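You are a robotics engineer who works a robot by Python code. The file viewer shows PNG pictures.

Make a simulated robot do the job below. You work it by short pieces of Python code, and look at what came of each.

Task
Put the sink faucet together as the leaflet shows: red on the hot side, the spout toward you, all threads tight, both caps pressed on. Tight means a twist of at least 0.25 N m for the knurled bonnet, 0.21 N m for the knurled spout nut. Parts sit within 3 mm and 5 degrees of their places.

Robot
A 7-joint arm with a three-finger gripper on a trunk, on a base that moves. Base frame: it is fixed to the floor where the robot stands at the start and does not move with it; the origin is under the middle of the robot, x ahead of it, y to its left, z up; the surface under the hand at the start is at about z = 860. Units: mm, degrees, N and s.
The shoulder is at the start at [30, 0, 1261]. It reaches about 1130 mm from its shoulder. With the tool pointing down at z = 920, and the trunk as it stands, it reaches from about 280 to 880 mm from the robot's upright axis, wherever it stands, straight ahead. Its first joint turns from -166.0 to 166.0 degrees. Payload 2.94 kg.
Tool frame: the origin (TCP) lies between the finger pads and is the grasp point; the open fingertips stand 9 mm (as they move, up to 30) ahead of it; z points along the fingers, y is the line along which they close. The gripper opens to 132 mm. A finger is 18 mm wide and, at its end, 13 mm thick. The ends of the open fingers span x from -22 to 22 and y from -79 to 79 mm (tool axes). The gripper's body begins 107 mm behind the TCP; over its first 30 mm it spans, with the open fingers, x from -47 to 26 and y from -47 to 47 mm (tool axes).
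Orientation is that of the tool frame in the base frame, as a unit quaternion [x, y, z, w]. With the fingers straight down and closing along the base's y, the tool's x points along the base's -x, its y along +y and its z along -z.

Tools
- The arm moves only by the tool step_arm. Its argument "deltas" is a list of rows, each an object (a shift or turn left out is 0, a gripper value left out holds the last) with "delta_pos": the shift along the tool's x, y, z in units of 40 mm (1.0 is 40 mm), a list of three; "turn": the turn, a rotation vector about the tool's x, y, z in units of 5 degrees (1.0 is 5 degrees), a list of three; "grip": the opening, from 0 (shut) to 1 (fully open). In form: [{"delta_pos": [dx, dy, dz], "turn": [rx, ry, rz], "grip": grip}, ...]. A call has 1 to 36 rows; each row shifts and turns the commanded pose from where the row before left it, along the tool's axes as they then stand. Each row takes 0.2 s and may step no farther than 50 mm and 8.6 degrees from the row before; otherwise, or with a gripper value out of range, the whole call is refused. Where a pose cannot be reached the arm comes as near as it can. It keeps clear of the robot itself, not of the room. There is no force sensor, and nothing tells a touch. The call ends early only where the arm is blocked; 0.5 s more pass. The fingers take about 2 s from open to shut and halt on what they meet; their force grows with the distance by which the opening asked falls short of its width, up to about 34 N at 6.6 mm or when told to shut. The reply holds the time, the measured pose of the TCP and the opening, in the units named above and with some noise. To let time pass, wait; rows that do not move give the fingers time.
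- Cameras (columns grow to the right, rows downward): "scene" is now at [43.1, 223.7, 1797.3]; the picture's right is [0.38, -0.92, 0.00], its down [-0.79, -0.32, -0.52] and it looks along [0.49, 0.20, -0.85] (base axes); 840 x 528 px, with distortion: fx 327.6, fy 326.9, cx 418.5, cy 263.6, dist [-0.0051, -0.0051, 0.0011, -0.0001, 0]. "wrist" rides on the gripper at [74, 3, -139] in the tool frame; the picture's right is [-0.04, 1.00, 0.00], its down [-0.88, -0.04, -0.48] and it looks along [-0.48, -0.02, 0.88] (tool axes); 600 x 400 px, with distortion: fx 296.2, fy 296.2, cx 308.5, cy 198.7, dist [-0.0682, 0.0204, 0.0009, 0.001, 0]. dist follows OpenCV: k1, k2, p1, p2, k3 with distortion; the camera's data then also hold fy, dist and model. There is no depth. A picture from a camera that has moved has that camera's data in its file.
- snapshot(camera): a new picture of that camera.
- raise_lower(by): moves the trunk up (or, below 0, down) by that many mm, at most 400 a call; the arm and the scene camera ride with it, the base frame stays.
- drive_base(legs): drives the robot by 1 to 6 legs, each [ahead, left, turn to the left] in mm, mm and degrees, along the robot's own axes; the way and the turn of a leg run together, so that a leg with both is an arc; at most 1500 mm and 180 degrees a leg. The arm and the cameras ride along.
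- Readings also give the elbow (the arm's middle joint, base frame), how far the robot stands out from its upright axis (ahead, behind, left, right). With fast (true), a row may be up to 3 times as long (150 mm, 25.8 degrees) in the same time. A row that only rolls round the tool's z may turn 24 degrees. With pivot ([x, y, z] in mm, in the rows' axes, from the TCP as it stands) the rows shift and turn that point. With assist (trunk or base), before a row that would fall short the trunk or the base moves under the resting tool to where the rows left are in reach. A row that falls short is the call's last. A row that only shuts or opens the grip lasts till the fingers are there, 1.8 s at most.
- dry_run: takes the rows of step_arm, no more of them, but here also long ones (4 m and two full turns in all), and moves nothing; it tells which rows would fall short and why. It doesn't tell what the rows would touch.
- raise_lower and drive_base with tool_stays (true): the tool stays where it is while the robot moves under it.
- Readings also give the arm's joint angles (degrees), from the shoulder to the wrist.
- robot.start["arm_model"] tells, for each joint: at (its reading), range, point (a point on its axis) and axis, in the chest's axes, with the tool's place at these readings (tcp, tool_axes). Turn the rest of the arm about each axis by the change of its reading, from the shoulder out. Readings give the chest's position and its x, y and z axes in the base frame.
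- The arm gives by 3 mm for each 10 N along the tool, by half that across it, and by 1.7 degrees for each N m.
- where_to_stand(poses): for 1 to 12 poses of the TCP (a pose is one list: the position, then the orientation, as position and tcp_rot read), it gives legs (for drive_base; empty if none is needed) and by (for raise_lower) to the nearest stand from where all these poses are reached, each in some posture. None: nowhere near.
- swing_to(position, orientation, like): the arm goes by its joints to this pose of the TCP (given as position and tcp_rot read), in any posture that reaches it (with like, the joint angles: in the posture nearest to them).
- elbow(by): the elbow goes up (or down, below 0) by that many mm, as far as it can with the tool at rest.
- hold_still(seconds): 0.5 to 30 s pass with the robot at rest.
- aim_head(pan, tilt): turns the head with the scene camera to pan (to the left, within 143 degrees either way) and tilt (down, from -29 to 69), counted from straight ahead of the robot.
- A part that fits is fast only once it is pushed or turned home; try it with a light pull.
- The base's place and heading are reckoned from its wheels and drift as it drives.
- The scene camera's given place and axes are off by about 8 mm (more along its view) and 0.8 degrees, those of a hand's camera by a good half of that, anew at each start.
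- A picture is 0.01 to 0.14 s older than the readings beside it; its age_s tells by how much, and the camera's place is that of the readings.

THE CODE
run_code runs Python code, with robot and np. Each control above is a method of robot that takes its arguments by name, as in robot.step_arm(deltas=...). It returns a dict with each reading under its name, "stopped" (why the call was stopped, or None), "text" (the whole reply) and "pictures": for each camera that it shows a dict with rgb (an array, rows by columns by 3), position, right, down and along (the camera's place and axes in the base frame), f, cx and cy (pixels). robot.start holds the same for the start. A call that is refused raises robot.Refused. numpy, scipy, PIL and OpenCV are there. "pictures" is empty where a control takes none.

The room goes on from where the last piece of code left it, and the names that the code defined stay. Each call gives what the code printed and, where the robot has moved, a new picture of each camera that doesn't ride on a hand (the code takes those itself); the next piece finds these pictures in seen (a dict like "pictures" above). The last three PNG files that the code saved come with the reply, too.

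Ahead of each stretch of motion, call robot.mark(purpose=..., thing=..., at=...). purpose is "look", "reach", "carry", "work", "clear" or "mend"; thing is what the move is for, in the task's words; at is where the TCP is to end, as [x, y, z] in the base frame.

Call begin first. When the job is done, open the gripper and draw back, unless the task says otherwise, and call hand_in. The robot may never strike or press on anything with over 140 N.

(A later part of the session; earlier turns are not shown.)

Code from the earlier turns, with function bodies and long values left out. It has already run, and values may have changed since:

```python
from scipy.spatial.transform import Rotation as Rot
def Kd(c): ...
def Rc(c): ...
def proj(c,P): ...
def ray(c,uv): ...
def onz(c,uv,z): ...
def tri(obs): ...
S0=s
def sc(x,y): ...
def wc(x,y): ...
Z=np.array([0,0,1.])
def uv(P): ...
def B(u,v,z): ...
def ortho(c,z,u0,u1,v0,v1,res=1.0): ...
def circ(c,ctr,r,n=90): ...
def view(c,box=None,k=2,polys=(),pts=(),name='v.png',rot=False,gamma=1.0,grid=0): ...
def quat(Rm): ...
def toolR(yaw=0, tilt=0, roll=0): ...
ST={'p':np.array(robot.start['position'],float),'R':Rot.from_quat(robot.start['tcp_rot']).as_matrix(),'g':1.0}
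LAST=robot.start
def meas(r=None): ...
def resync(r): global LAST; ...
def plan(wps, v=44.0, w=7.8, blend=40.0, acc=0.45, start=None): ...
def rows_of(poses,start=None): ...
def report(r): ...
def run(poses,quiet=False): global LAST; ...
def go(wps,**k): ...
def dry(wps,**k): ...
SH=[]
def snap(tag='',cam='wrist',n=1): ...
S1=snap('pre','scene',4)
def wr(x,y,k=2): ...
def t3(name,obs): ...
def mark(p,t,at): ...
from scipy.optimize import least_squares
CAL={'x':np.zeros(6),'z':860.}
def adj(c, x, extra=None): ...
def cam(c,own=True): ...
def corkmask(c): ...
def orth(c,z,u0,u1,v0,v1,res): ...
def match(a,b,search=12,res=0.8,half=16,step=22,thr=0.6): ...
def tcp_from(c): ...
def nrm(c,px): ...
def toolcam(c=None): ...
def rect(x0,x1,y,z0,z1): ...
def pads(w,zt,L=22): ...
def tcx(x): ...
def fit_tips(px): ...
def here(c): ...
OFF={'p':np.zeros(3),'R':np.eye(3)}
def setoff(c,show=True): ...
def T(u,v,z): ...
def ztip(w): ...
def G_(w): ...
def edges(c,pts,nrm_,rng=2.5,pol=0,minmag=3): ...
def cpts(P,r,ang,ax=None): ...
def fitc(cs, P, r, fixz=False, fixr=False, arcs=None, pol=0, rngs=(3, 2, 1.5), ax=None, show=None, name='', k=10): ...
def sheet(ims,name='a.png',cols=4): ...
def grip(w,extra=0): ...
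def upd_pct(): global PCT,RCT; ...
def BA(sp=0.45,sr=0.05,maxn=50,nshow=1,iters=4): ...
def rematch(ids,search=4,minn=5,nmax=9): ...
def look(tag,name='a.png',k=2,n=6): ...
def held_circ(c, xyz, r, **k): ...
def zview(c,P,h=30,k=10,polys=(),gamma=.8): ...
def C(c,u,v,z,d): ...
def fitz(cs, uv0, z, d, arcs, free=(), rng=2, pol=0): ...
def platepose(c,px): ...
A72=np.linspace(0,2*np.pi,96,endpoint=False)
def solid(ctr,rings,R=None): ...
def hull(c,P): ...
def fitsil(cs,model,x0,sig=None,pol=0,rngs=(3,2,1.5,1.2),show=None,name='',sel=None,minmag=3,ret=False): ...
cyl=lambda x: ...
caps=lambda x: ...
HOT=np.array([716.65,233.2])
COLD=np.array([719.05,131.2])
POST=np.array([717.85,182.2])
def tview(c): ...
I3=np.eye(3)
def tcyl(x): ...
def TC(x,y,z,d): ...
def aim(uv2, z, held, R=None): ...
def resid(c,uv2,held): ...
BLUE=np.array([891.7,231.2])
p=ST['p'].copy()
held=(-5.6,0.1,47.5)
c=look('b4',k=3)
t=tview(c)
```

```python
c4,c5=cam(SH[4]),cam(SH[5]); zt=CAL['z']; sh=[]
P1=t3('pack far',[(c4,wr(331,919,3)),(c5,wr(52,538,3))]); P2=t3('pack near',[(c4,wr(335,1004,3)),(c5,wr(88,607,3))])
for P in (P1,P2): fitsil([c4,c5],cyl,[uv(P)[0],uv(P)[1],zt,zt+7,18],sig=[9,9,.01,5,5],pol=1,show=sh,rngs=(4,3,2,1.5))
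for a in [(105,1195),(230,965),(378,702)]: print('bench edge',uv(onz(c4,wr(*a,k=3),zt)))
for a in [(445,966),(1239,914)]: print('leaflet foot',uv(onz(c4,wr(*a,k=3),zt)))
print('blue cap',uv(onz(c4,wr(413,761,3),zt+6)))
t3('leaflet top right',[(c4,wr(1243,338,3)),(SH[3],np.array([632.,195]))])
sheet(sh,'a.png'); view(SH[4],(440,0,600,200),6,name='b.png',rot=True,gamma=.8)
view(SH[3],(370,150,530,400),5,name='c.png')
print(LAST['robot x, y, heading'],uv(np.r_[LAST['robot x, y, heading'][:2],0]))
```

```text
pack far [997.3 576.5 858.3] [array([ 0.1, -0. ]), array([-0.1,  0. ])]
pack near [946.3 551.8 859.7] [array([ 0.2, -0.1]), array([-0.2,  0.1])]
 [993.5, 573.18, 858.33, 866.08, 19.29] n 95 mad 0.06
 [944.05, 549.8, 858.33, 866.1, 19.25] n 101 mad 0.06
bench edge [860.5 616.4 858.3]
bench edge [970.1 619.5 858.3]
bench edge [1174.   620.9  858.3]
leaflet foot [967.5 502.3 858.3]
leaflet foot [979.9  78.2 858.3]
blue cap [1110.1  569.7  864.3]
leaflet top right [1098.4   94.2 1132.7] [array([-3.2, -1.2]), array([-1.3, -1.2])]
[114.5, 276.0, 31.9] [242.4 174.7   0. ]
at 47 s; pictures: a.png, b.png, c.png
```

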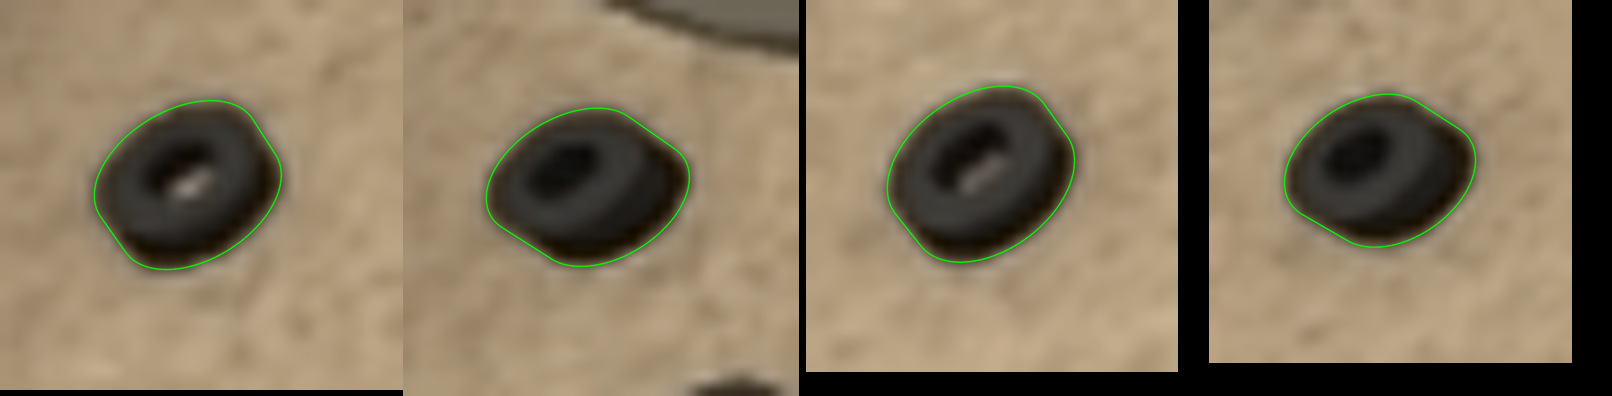

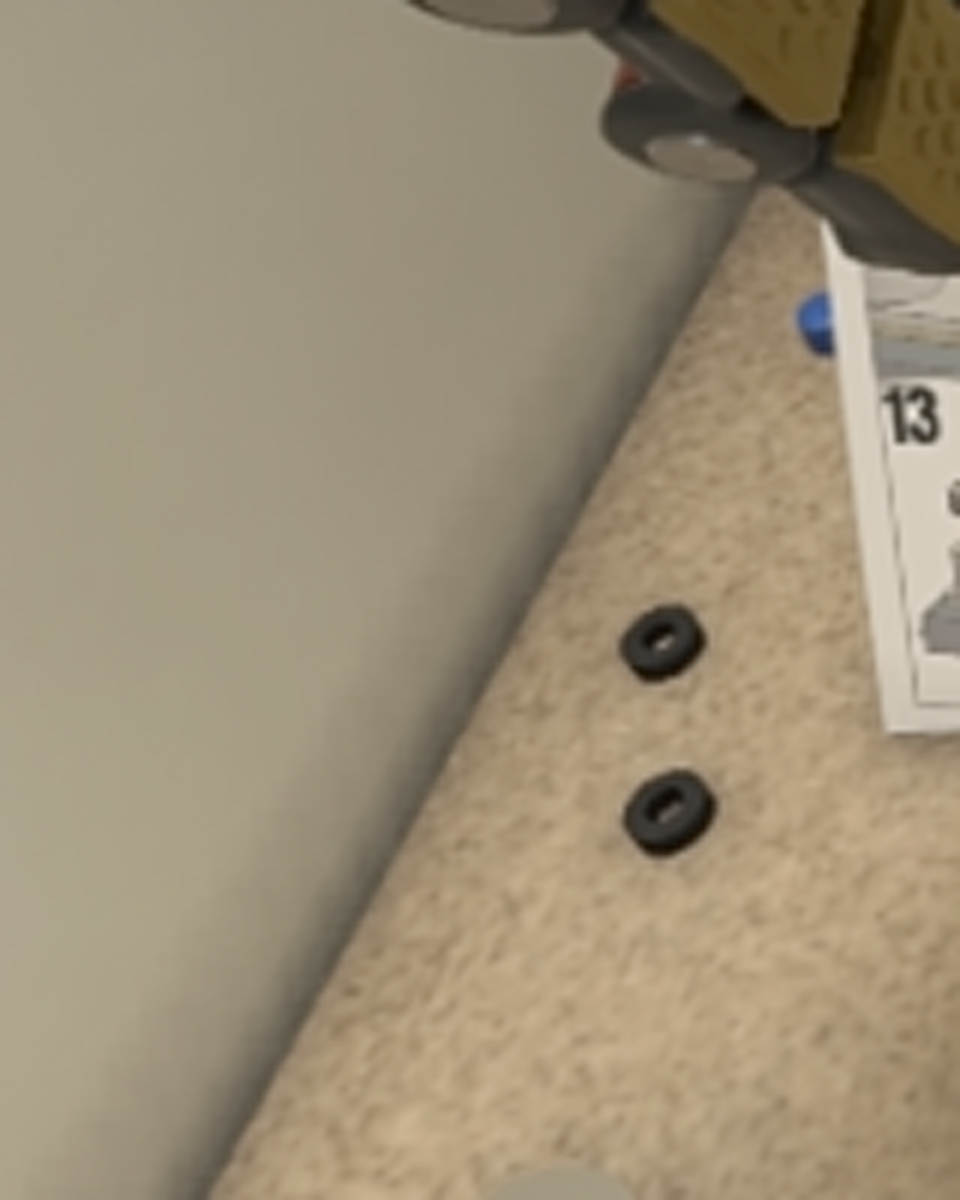

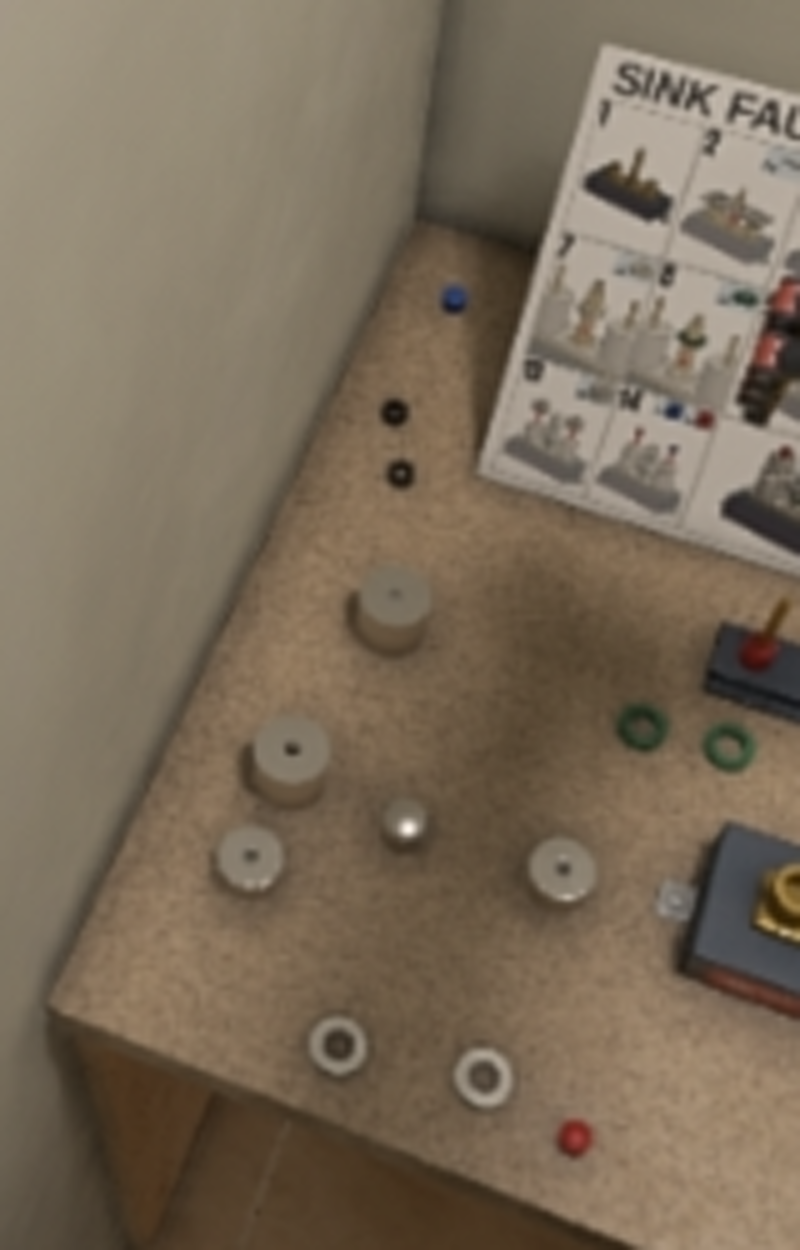

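```python
def sph(c,P,r):
    d=P-c['position']; L=np.linalg.norm(d); d/=L; e1=np.cross(d,Z); e1/=np.linalg.norm(e1); e2=np.cross(d,e1)
    return proj(c,cpts(P-d*r*r/L,r*np.sqrt(1-r*r/L/L),np.linspace(0,6.29,60),(e1,e2)))
def boxl(c,p,R,x0,x1,y0,y1,z):
    return proj(c,p+np.array([[x0,y0,z],[x1,y0,z],[x1,y1,z],[x0,y1,z],[x0,y0,z]])@R.T)
ims=[]
Sn=snap('now','scene',3)
for c,p,R in [(S0,np.array(robot.start['position']),Rot.from_quat(robot.start['tcp_rot']).as_matrix()),(S1,S1['tcp'],S1['Rt']),(Sn,Sn['tcp'],Sn['Rt'])]:
    P=p-268*R[:,2]; q=proj(c,p-170*R[:,2])
    ims.append(view(c,(q[0]-75,q[1]-95,q[0]+75,q[1]+95),4,[sph(c,P,45),sph(c,P,60),boxl(c,p,R,-47,26,-47,47,-107),boxl(c,p,R,-47,26,-47,47,-137)],name=None,gamma=.7))
sheet(ims,'a.png')
```

```text
at 47 s; pictures: a.png
```

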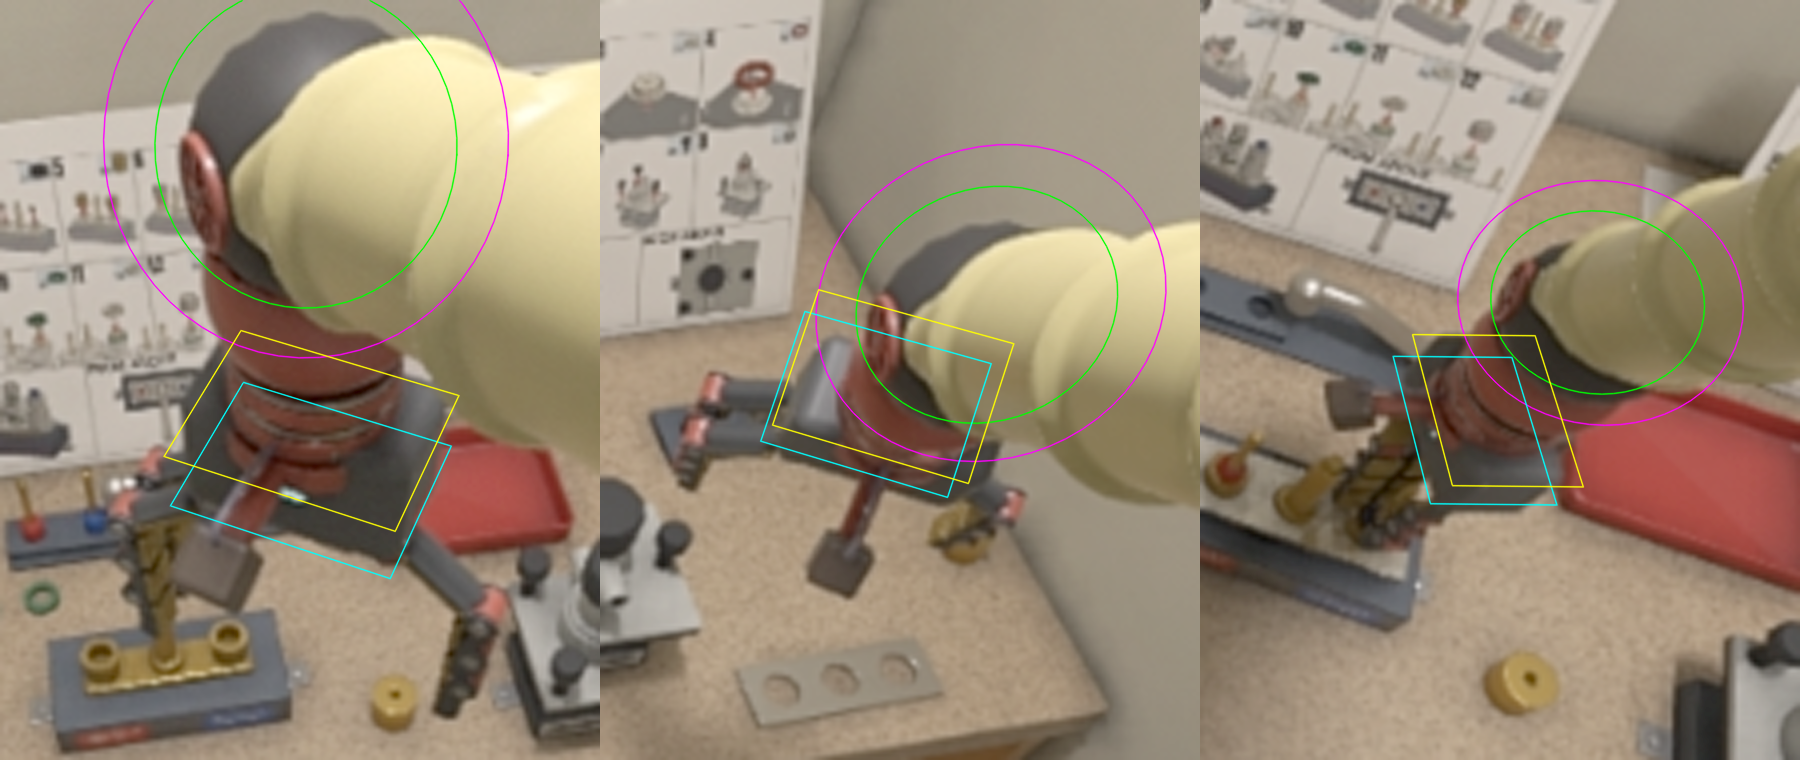

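```python
mark('clear','blue cartridge',B(717,137,1045))
grip(31)
mark('reach','black packing',B(944,550,888))
p1=ST['p']+Z*85
OFF['p']=B(1.5,2.2,-.8)
wp=[(p1,None,None),(T(830,380,1050),toolR(-25),G_(38)),(T(935,540,1010),toolR(1),None),(T(944,548,945),None,None)]
dry(wp,blend=35)
r=go(wp,blend=35)
c=look('k1',k=3)
```

```text
t 47.9 uvz [718.2 137.4 962.1] err(uvz) [1.5 2.9 0.4] rot err [-0.4, -0.11, -0.28] w 31.0 J [4.4, 9.8, 41.2, 105.3, -1.0, 23.5, 64.9] stopped None
15 rows; every row is in reach
t 51.4 uvz [945.2 547.9 945.7] err(uvz) [ 2.7  2.1 -0.1] rot err [-0.44, -0.13, -0.18] w 38.0 J [-29.2, 52.7, 19.5, 53.8, -0.3, 53.8, 28.6] stopped None
cam in tool [78.0, 2.79, -142.24] rot [0.43, -0.17, -0.34] table 858.28 sd [0.21, 0.3, 0.54, 0.01, 0.02, 0.03, 0.61] mad 0.16
  25 k1 ex [-0.37, -0.19, -0.18, -0.03, 0.08, 0.03] sd [0.3, 0.31, 0.24] links 57
true tcp [943.83, 548.03, 945.8] off [1.33, 2.23, -0.0] rot(u,v,z) [-0.38, 0.22, -0.11] reading off [ 2.7  2.1 -0.1]
at 51 s; pictures: scene, a.png
```

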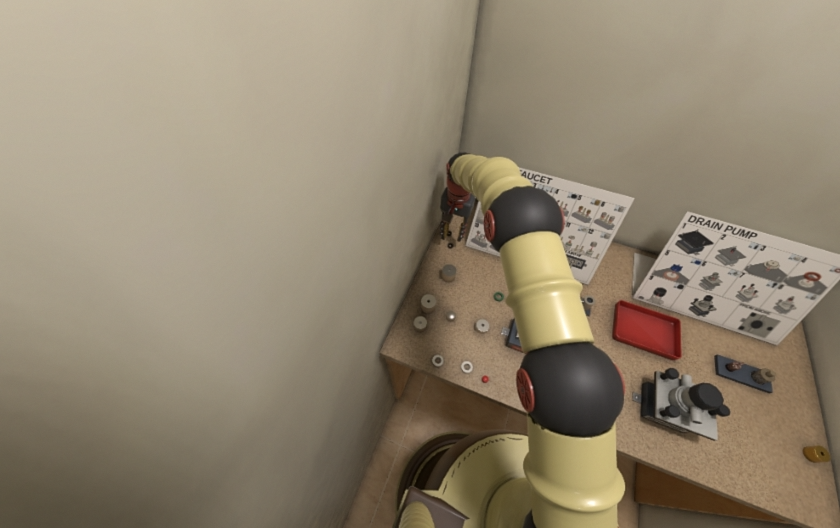

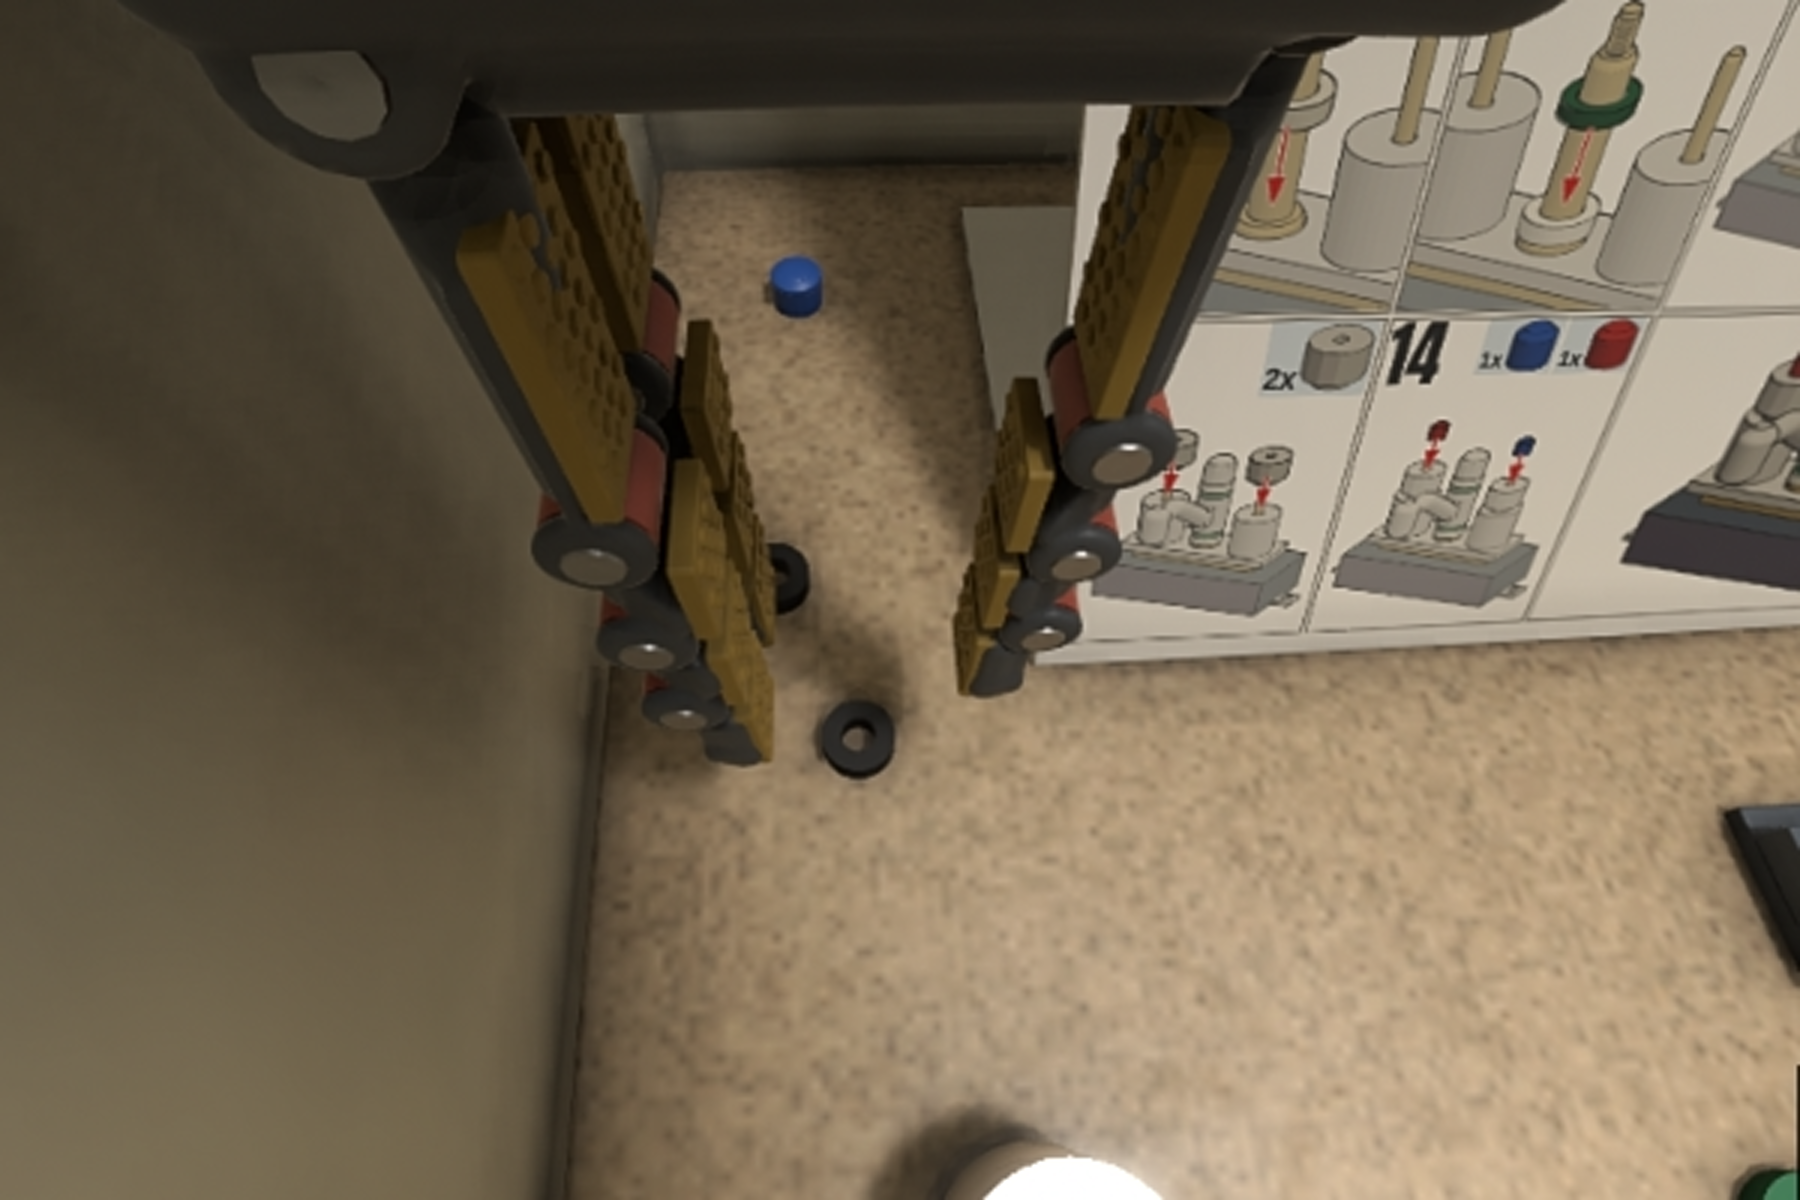

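```python
ck=cam(SH[25]); c4,c5=cam(SH[4]),cam(SH[5]); zt=CAL['z']; sh=[]
xp=fitsil([c4,c5,ck],cyl,[944,549.8,zt,zt+7.7,19],sig=[9,9,.01,5,5],pol=1,show=sh,rngs=(3,2,1.5))
xp=fitsil([ck],cyl,[944,549.8,zt,zt+7.7,19],sig=[9,9,.01,.01,5],pol=1,rngs=(3,2,1.5))
fitc([ck],B(xp[0],xp[1],zt+7.7),4.8,fixz=True,show=sh,name='hole',rngs=(1.5,1,1),minmag=1) if False else None
P=onz(ck,wr(797,290,3),zt+7); 
xcap=fitsil([ck],cyl,[uv(P)[0],uv(P)[1],zt,zt+13,18],sig=[9,9,.01,5,5],pol=(.7,0,-.7),show=sh,rngs=(3,2,1.5),name='blue cap')
for a in [(572,1195),(608,690),(666,172),(1060,165)]: print('edge',uv(onz(ck,wr(*a,k=3),zt)))
for a in [(1035,665),(963,208)]: print('leaflet',uv(onz(ck,wr(*a,k=3),zt)))
sheet(sh,'a.png')
sheet([view(SH[25],(360,320,400,375),12,name=None,gamma=.6,grid=10),view(SH[4],(540,320,600,400),10,name=None,grid=10)],'b.png')
```

```text
[944.18, 549.7, 858.28, 866.24, 19.37] n 173 mad 0.08
 [944.25, 549.68, 858.28, 865.98, 19.52] n 77 mad 0.08
blue cap [1110.3, 568.66, 858.28, 870.66, 17.04] n 67 mad 0.05
edge [840.1 614.7 858.3]
edge [960.9 619.1 858.3]
edge [1183.   622.7  858.3]
edge [1186.6  463.8  858.3]
leaflet [966.4 499.2 858.3]
leaflet [1159.9  505.4  858.3]
at 51 s; pictures: a.png, b.png
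```

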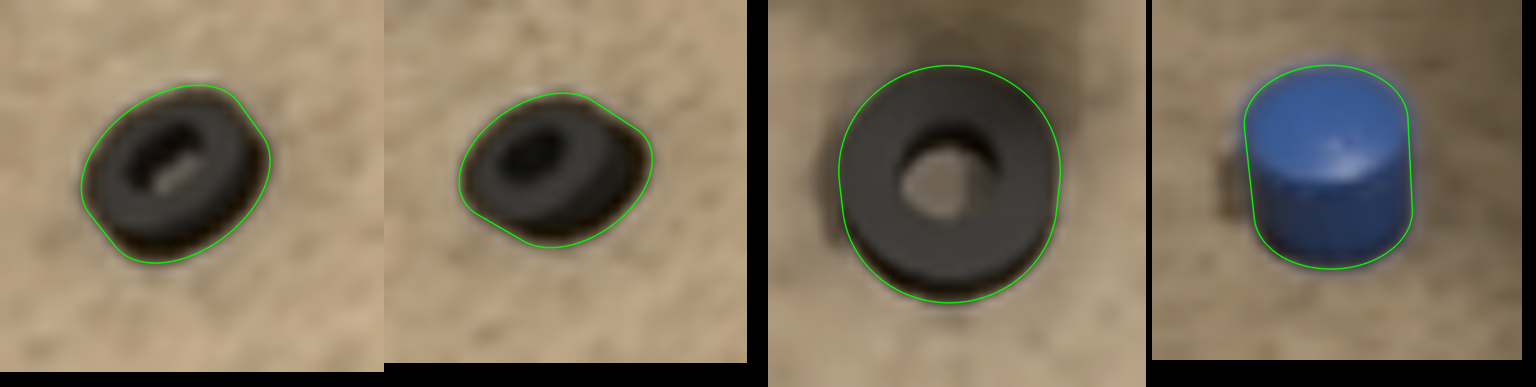

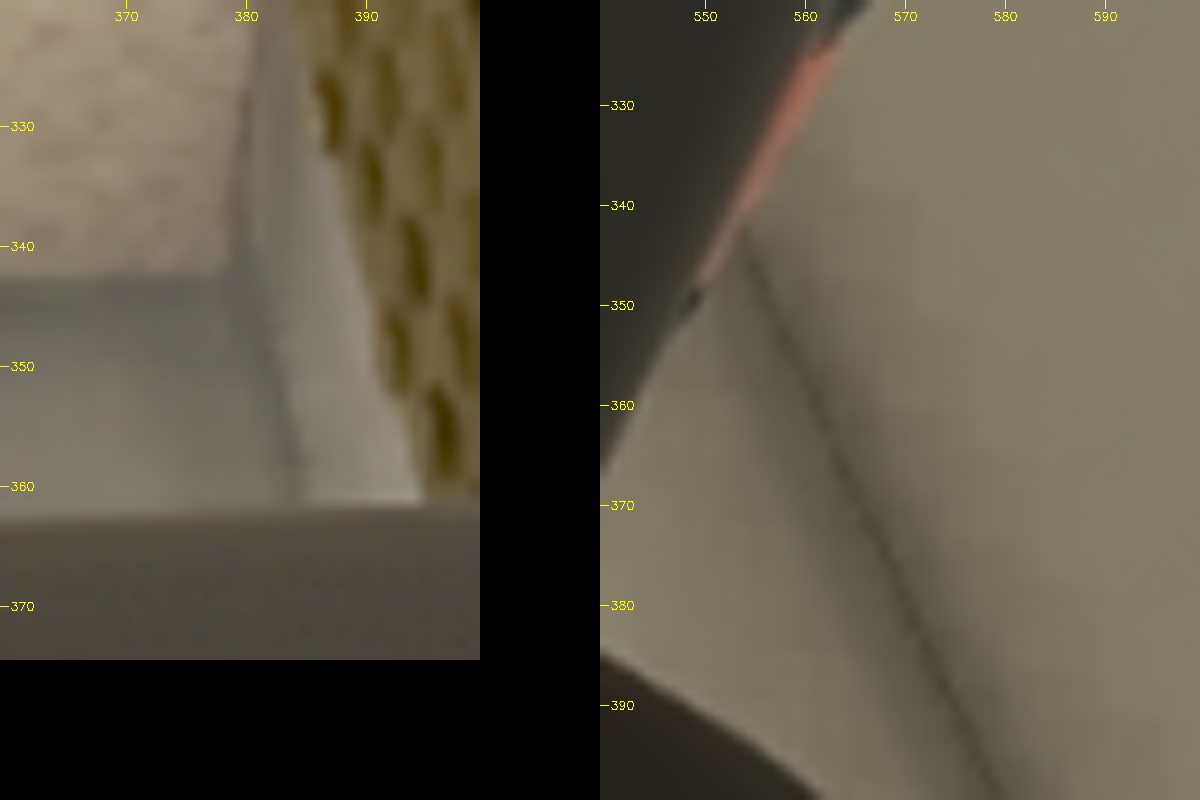

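```python
A=[];b=[]
for c,px in [(ck,(384.3,358)),(ck,(381.5,346)),(c4,(554.5,345)),(c4,(578.5,397))]:
    v=ray(c,np.array(px)); n=np.cross(v,Z)[:2]; n/=np.linalg.norm(n); A.append(n); b.append(n@c['position'][:2])
q=np.linalg.lstsq(np.array(A),np.array(b),rcond=None)[0]; print('room corner',uv(np.r_[q,0]),np.array(A)@q-b)
PK=np.array([944.2,549.7])
r=go([(aim(PK,905,(0,0.2,29)),None,G_(34)),(aim(PK,888.6,(0,0.2,29)),None,None,8)],v=22)
r=grip(10)
c=look('k2',k=3); resid(c,PK,(0,0.2,29))
```

```text
room corner [1185.   627.2    0. ] [ 0.1 -0.1 -0.1  0.1]
t 52.7 uvz [944.2 550.  890.5] err(uvz) [1.2 2.6 1.9] rot err [-0.16, -0.28, -0.18] w 34.4 J [-29.3, 57.6, 20.2, 51.4, -0.4, 50.4, 28.8] stopped None
t 53.9 uvz [944.5 549.9 889.5] err(uvz) [1.5 2.5 0.9] rot err [0.06, -0.22, -0.18] w 18.2 J [-29.2, 57.7, 20.2, 51.4, -0.1, 50.3, 28.5] stopped None
cam in tool [77.98, 2.7, -142.3] rot [0.43, -0.16, -0.35] table 858.37 sd [0.19, 0.3, 0.54, 0.01, 0.02, 0.03, 0.61] mad 0.16
  26 k2 ex [0.41, -0.02, -0.43, 0.01, 0.04, 0.05] sd [0.25, 0.25, 0.19] links 106
true tcp [945.0, 549.67, 888.98] off [2.02, 2.21, 0.38] rot(u,v,z) [-0.02, -0.14, -0.15] reading off [1.5 2.5 0.9]
held point at [945.07, 549.86, 859.98] miss [0.87, 0.16]
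at 54 s; pictures: scene, a.png
```

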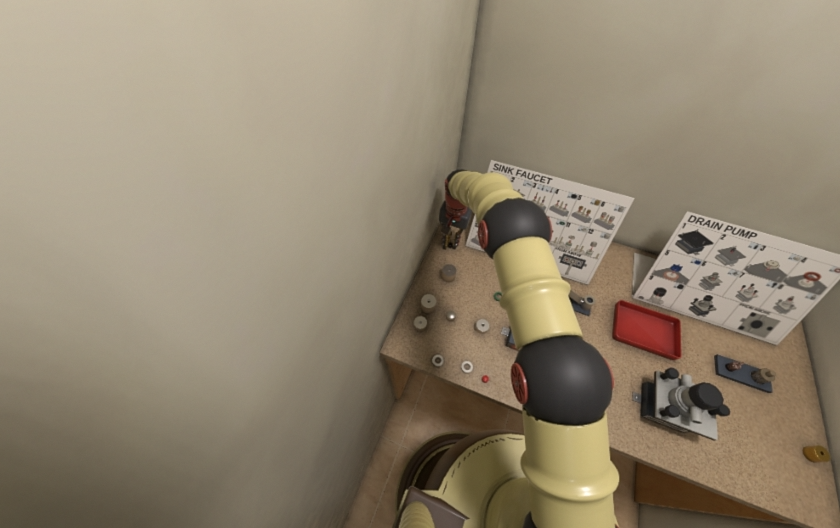

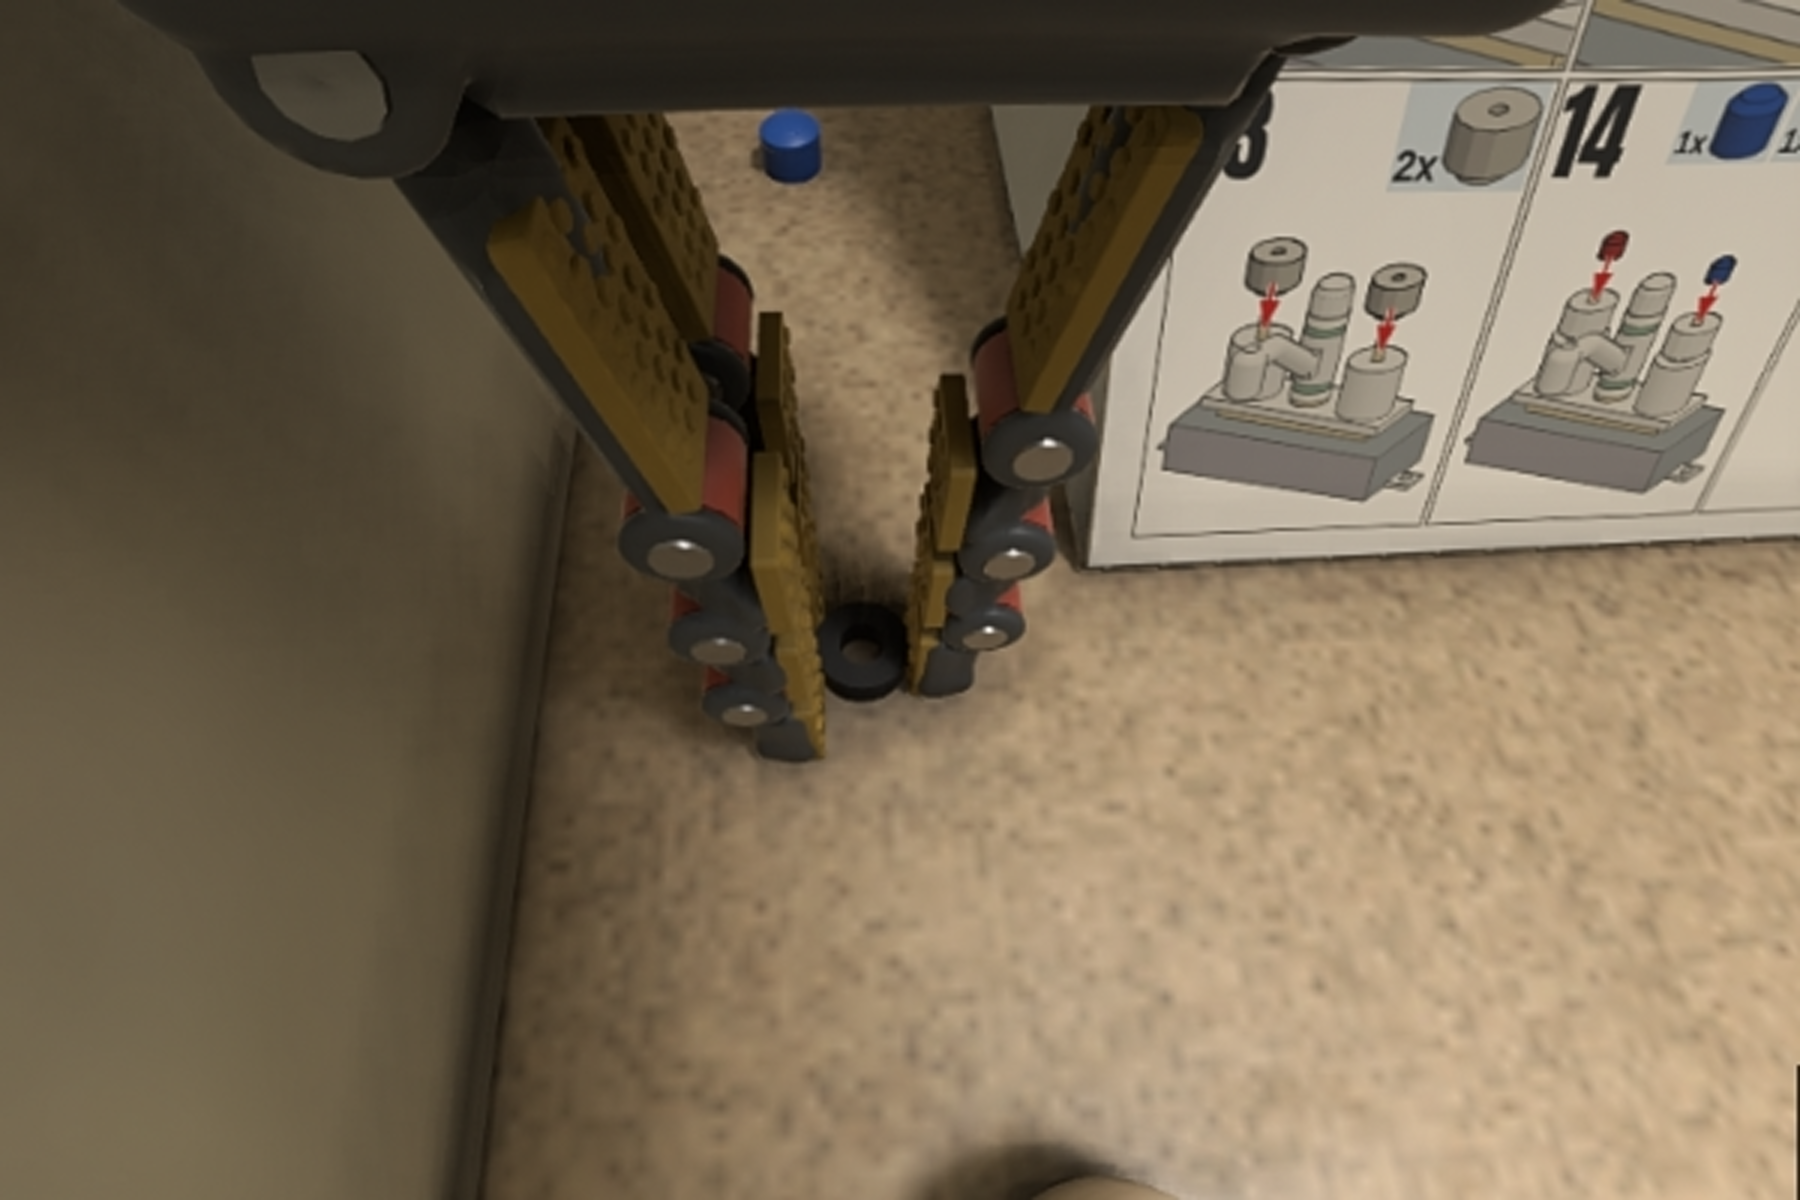

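```python
sh=[];t=tview(SH[26]); xh=fitsil([t],tcyl,[0.8,0.3,22.8,30.6,19.3],sig=[5,5,.01,.01,.3],pol=1,show=sh,name='packing in hand',minmag=1.5)
mark('carry','black packing',B(*HOT,975))
p=ST['p'].copy(); OFF['p']=B(0.7,2.6,-0.3); OFF['R']=Rot.from_rotvec(B(-.2,.05,-.15),degrees=True).as_matrix()
held=(xh[0],xh[1],30.6)
r=go([(p+B(0,-3,80),None,None),(T(860,430,1075),None,None),(aim(HOT,1085,held),None,None),(aim(HOT,1062,held),None,None,20)],blend=35)
c=look('k3',k=3); resid(c,HOT,held)
t=tview(c); xh=fitsil([t],tcyl,[0.8,0.3,22.8,30.6,19.3],sig=[5,5,.01,.01,.3],pol=1,show=sh,name='packing in hand',minmag=1.5)
sheet(sh,'b.png')
```

```text
packing in hand [-0.19, 0.91, 22.8, 30.6, 19.63] n 102 mad 0.13
t 57.3 uvz [ 715.   232.4 1061.1] err(uvz) [-0.8  2.6 -1.2] rot err [-0.22, -0.06, -0.07] w 18.2 J [-7.8, 0.4, 36.3, 107.9, -0.2, 35.2, 7.1] stopped None
cam in tool [77.96, 2.73, -142.26] rot [0.44, -0.15, -0.35] table 858.31 sd [0.18, 0.29, 0.53, 0.01, 0.02, 0.02, 0.6] mad 0.16
  27 k3 ex [-0.12, 0.11, 0.02, 0.03, 0.03, 0.01] sd [0.21, 0.22, 0.12] links 1521
true tcp [714.67, 232.97, 1060.91] off [-1.13, 3.18, -1.39] rot(u,v,z) [-0.13, -0.04, -0.13] reading off [-0.8  2.6 -1.2]
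held point at [714.87, 233.81, 1030.31] miss [-1.78, 0.61]
packing in hand [-0.11, 1.0, 22.8, 30.6, 19.43] n 100 mad 0.16
at 57 s; pictures: scene, a.png, b.png
```

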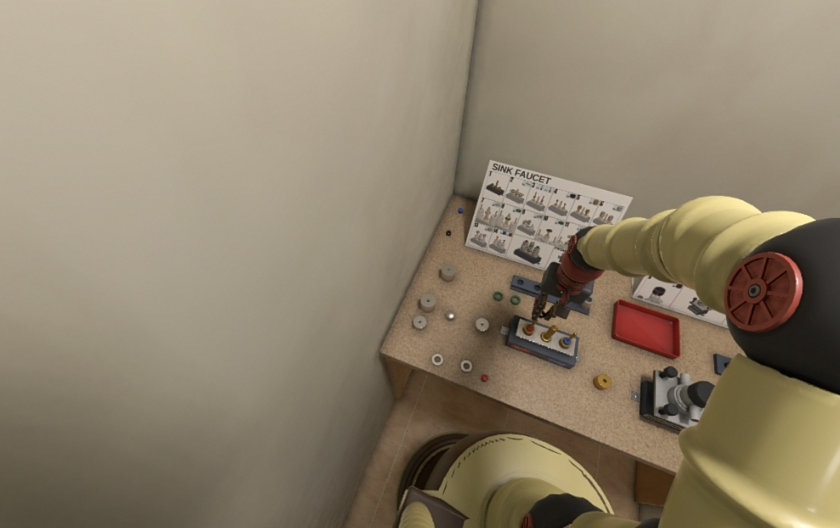

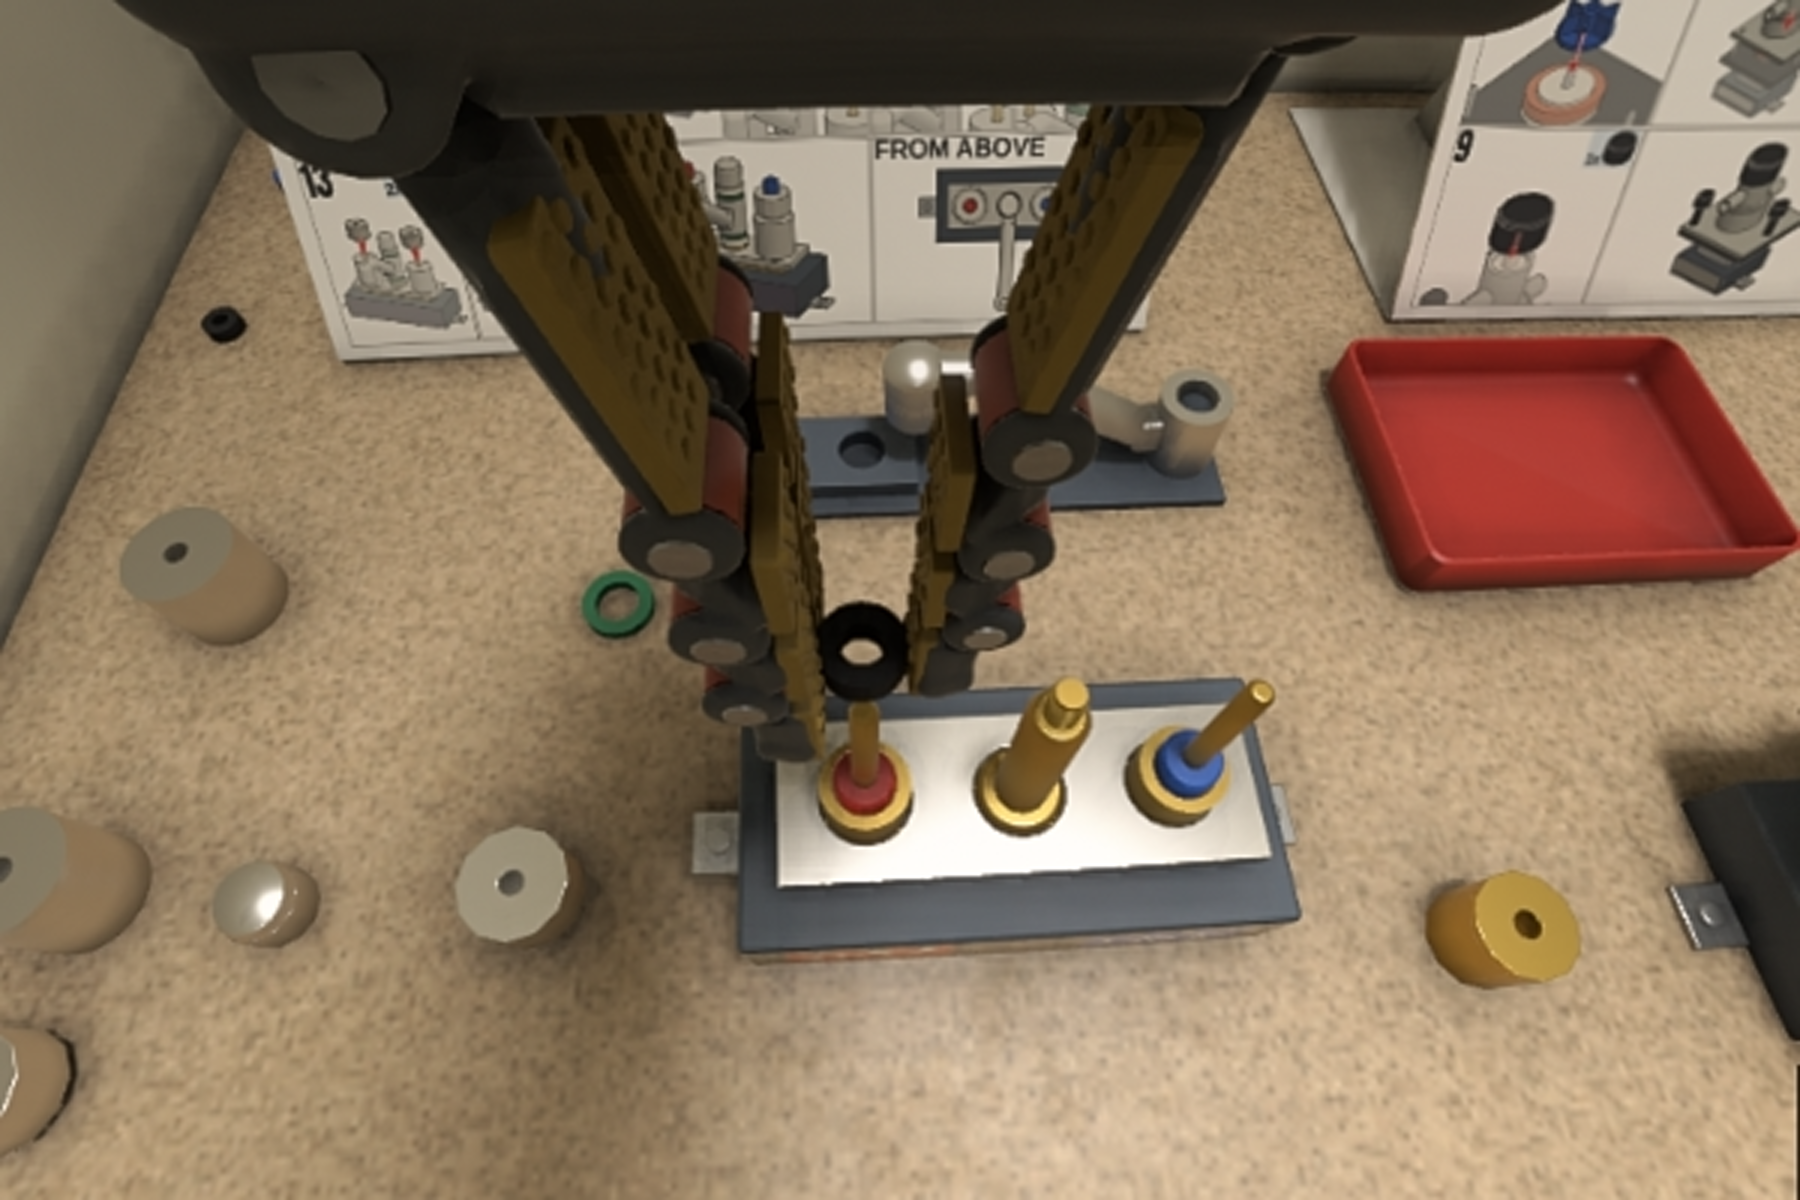

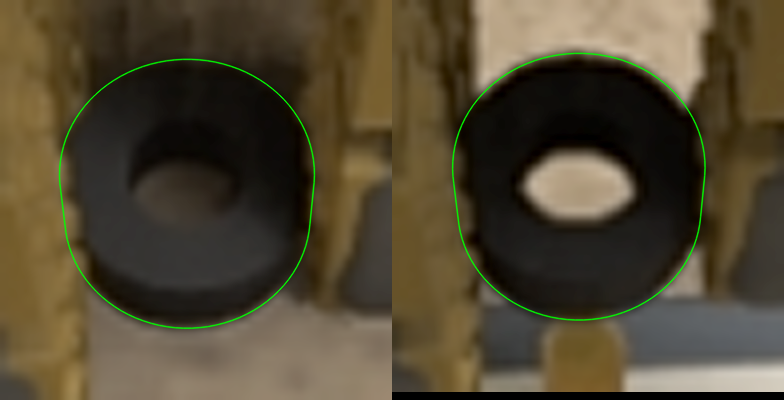

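```python
c22,c23,c27,c20=[cam(SH[i]) for i in (22,23,27,20)]; sh=[]
def stem(x,z0=943,d=7.9):
    # x: u,v of tip, tip height, u,v at z0
    a=B(x[3],x[4],z0); b=B(x[0],x[1],x[2])
    return np.vstack([cpts(a,d/2,A72),cpts(b-Z*1.3,d/2,A72),cpts(b,d/2-1.3,A72)])
xs=fitsil([c22,c23,c27],stem,[*HOT,995,*HOT],show=sh,name='red stem',rngs=(3,2,1.5,1))
xs2=fitsil([c27],stem,[*COLD,xs[2],*COLD],sig=[9,9,.01,9,9],show=sh,name='blue stem',rngs=(3,2,1.5,1))
fitc([c27,c22,c23],B(*HOT,932.2),14.5,name='hot',rngs=(1.5,1),fixz=True); fitc([c27],B(*COLD,932.2),14.5,name='cold',rngs=(1.5,1),fixz=True)
fitc([c27,c22,c23],B(*POST,1001),4,name='post',rngs=(1.5,1,1))
fitc([c27,c22,c23,c20],B(*HOT,942.5),9,name='red top',rngs=(2,1.5,1),show=sh)
def lens(c,x0,z0,z1,d,show=None):
    # see-through opening of a held ring: far side bounded by the lower rim, near side by the upper rim
    t=tview(c); x=np.array([x0[0],x0[1],d/2.]); ax=(I3[0],I3[1])
    a1=np.radians(np.arange(-55,56,5.)); a2=a1+np.pi
    for rg in (2.5,1.5,1):
        obs=[]
        for ang,z in((a1,z0),(a2,z1)):
            P=np.array([x[0],x[1],z]); p=proj(t,cpts(P,x[2],ang,ax)); nn=p-proj(t,P); tt=proj(t,cpts(P,x[2],ang+.01,ax))-p; tt/=np.linalg.norm(tt,axis=1)[:,None]
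            n2=np.c_[tt[:,1],-tt[:,0]]; n2*=np.sign((n2*nn).sum(1))[:,None]; e,ok=edges(t,p,n2,rg); obs.append((ang[ok],z,e[ok],n2[ok]))
        s=least_squares(lambda x:np.concatenate([((proj(t,cpts(np.array([x[0],x[1],z]),x[2],a,ax))-e)*n).sum(1) for a,z,e,n in obs]),x,loss='soft_l1',f_scale=.2); x=s.x
    print('bore',np.round(x[:2],2).tolist(),'dia',round(2*x[2],2),'mad',np.median(np.abs(s.fun)).round(2))
    if show is not None: show.append(zview(t,np.array([x[0],x[1],z0]),d*1.3+8,int(200/(d*1.3+8)),[TC(x[0],x[1],z0,2*x[2]),TC(x[0],x[1],z1,2*x[2])]))
    return x
lens(SH[27],(0,1),22.8,30.6,9.5,sh)
sheet(sh,'a.png',5)
```

```text
red stem [716.14, 233.54, 994.9, 715.81, 233.35] n 233 mad 0.1
blue stem [719.53, 131.19, 994.9, 719.08, 131.82] n 94 mad 0.09
hot uvz [716.61, 233.21, 932.2] dia 29.01 n 139 mad 0.15
cold uvz [718.9, 131.48, 932.2] dia 28.76 n 63 mad 0.09
post uvz [717.59, 182.59, 1001.49] dia 8.42 n 206 mad 0.4
red top uvz [716.28, 233.68, 942.37] dia 18.32 n 180 mad 0.48
bore [-0.15, 1.05] dia 9.32 mad 0.12
at 57 s; pictures: a.png
```

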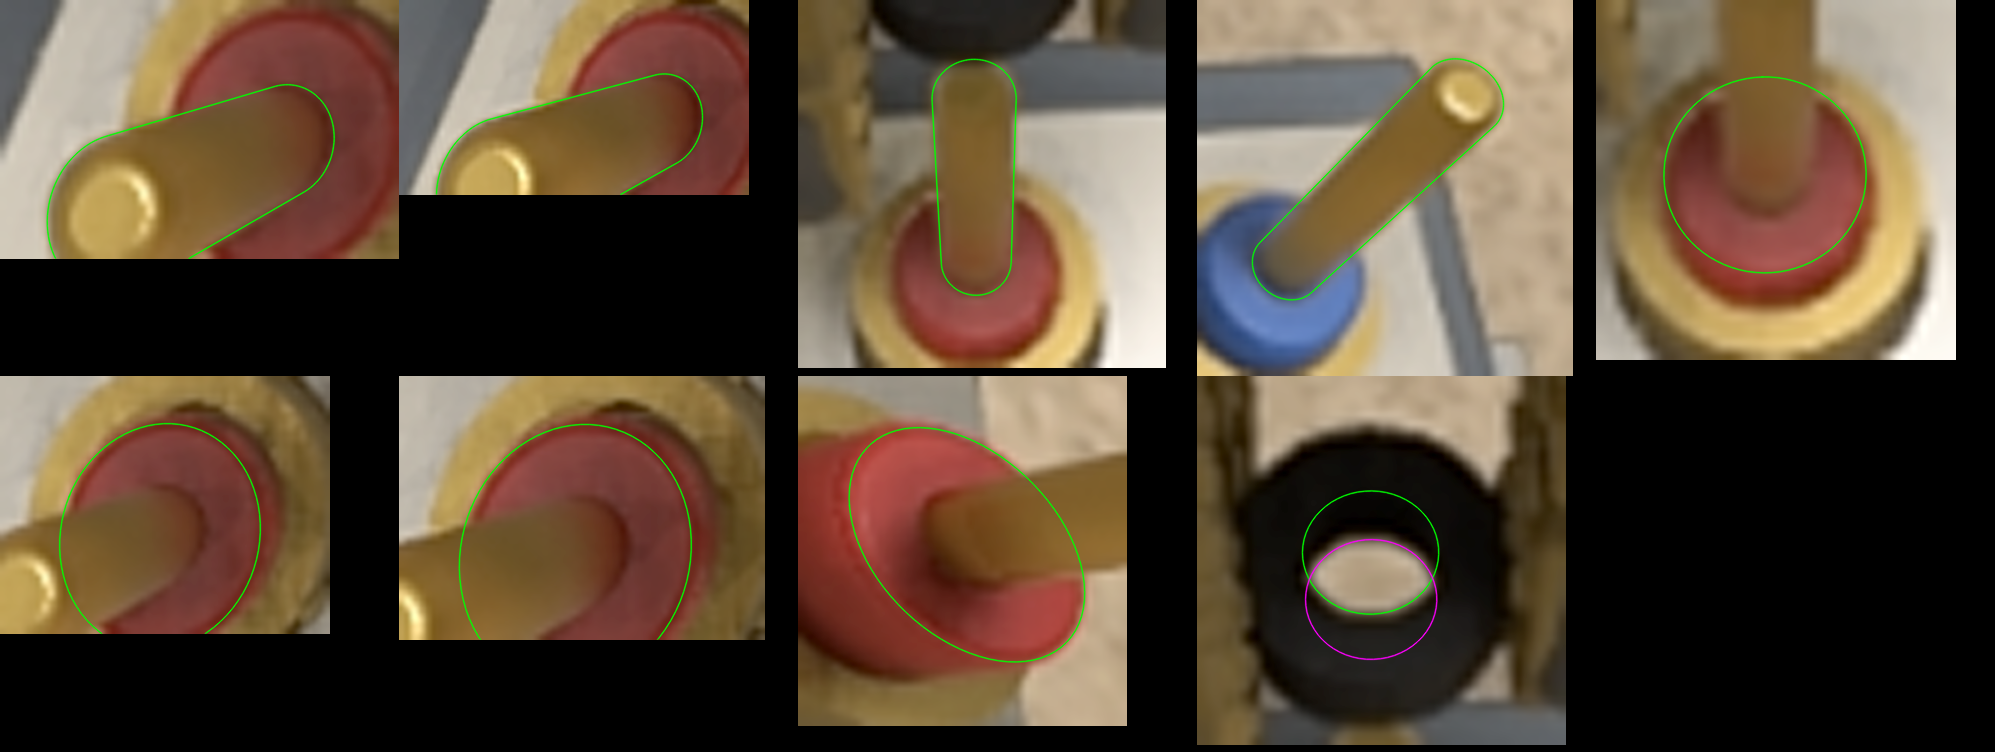

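```python
HS=np.array([716.14,233.54]); held=(-0.15,1.03,30.6)
r=go([(aim(HS,1029,held),None,None)],v=15)
c=look('k4',name=None); resid(c,HS,held)
view(c,(270,130,360,230),8,name='a.png',rot=True,gamma=.6);
```

```text
t 58.4 uvz [ 718.3  231.8 1031.4] err(uvz) [1.2 2.4 1. ] rot err [-0.22, -0.06, -0.07] w 18.2 J [-7.6, 3.0, 38.1, 106.9, -0.2, 31.7, 6.9] stopped None
cam in tool [78.1, 2.72, -142.34] rot [0.44, -0.14, -0.35] table 858.43 sd [0.17, 0.29, 0.52, 0.01, 0.02, 0.02, 0.6] mad 0.17
  28 k4 ex [0.02, -0.65, -0.41, 0.03, -0.04, -0.06] sd [0.19, 0.2, 0.11] links 1840
true tcp [717.71, 232.04, 1030.7] off [0.59, 2.64, 0.31] rot(u,v,z) [-0.14, 0.03, -0.1] reading off [1.2 2.4 1. ]
held point at [717.83, 232.99, 1000.1] miss [1.69, -0.55]
at 58 s; pictures: scene, a.png
```

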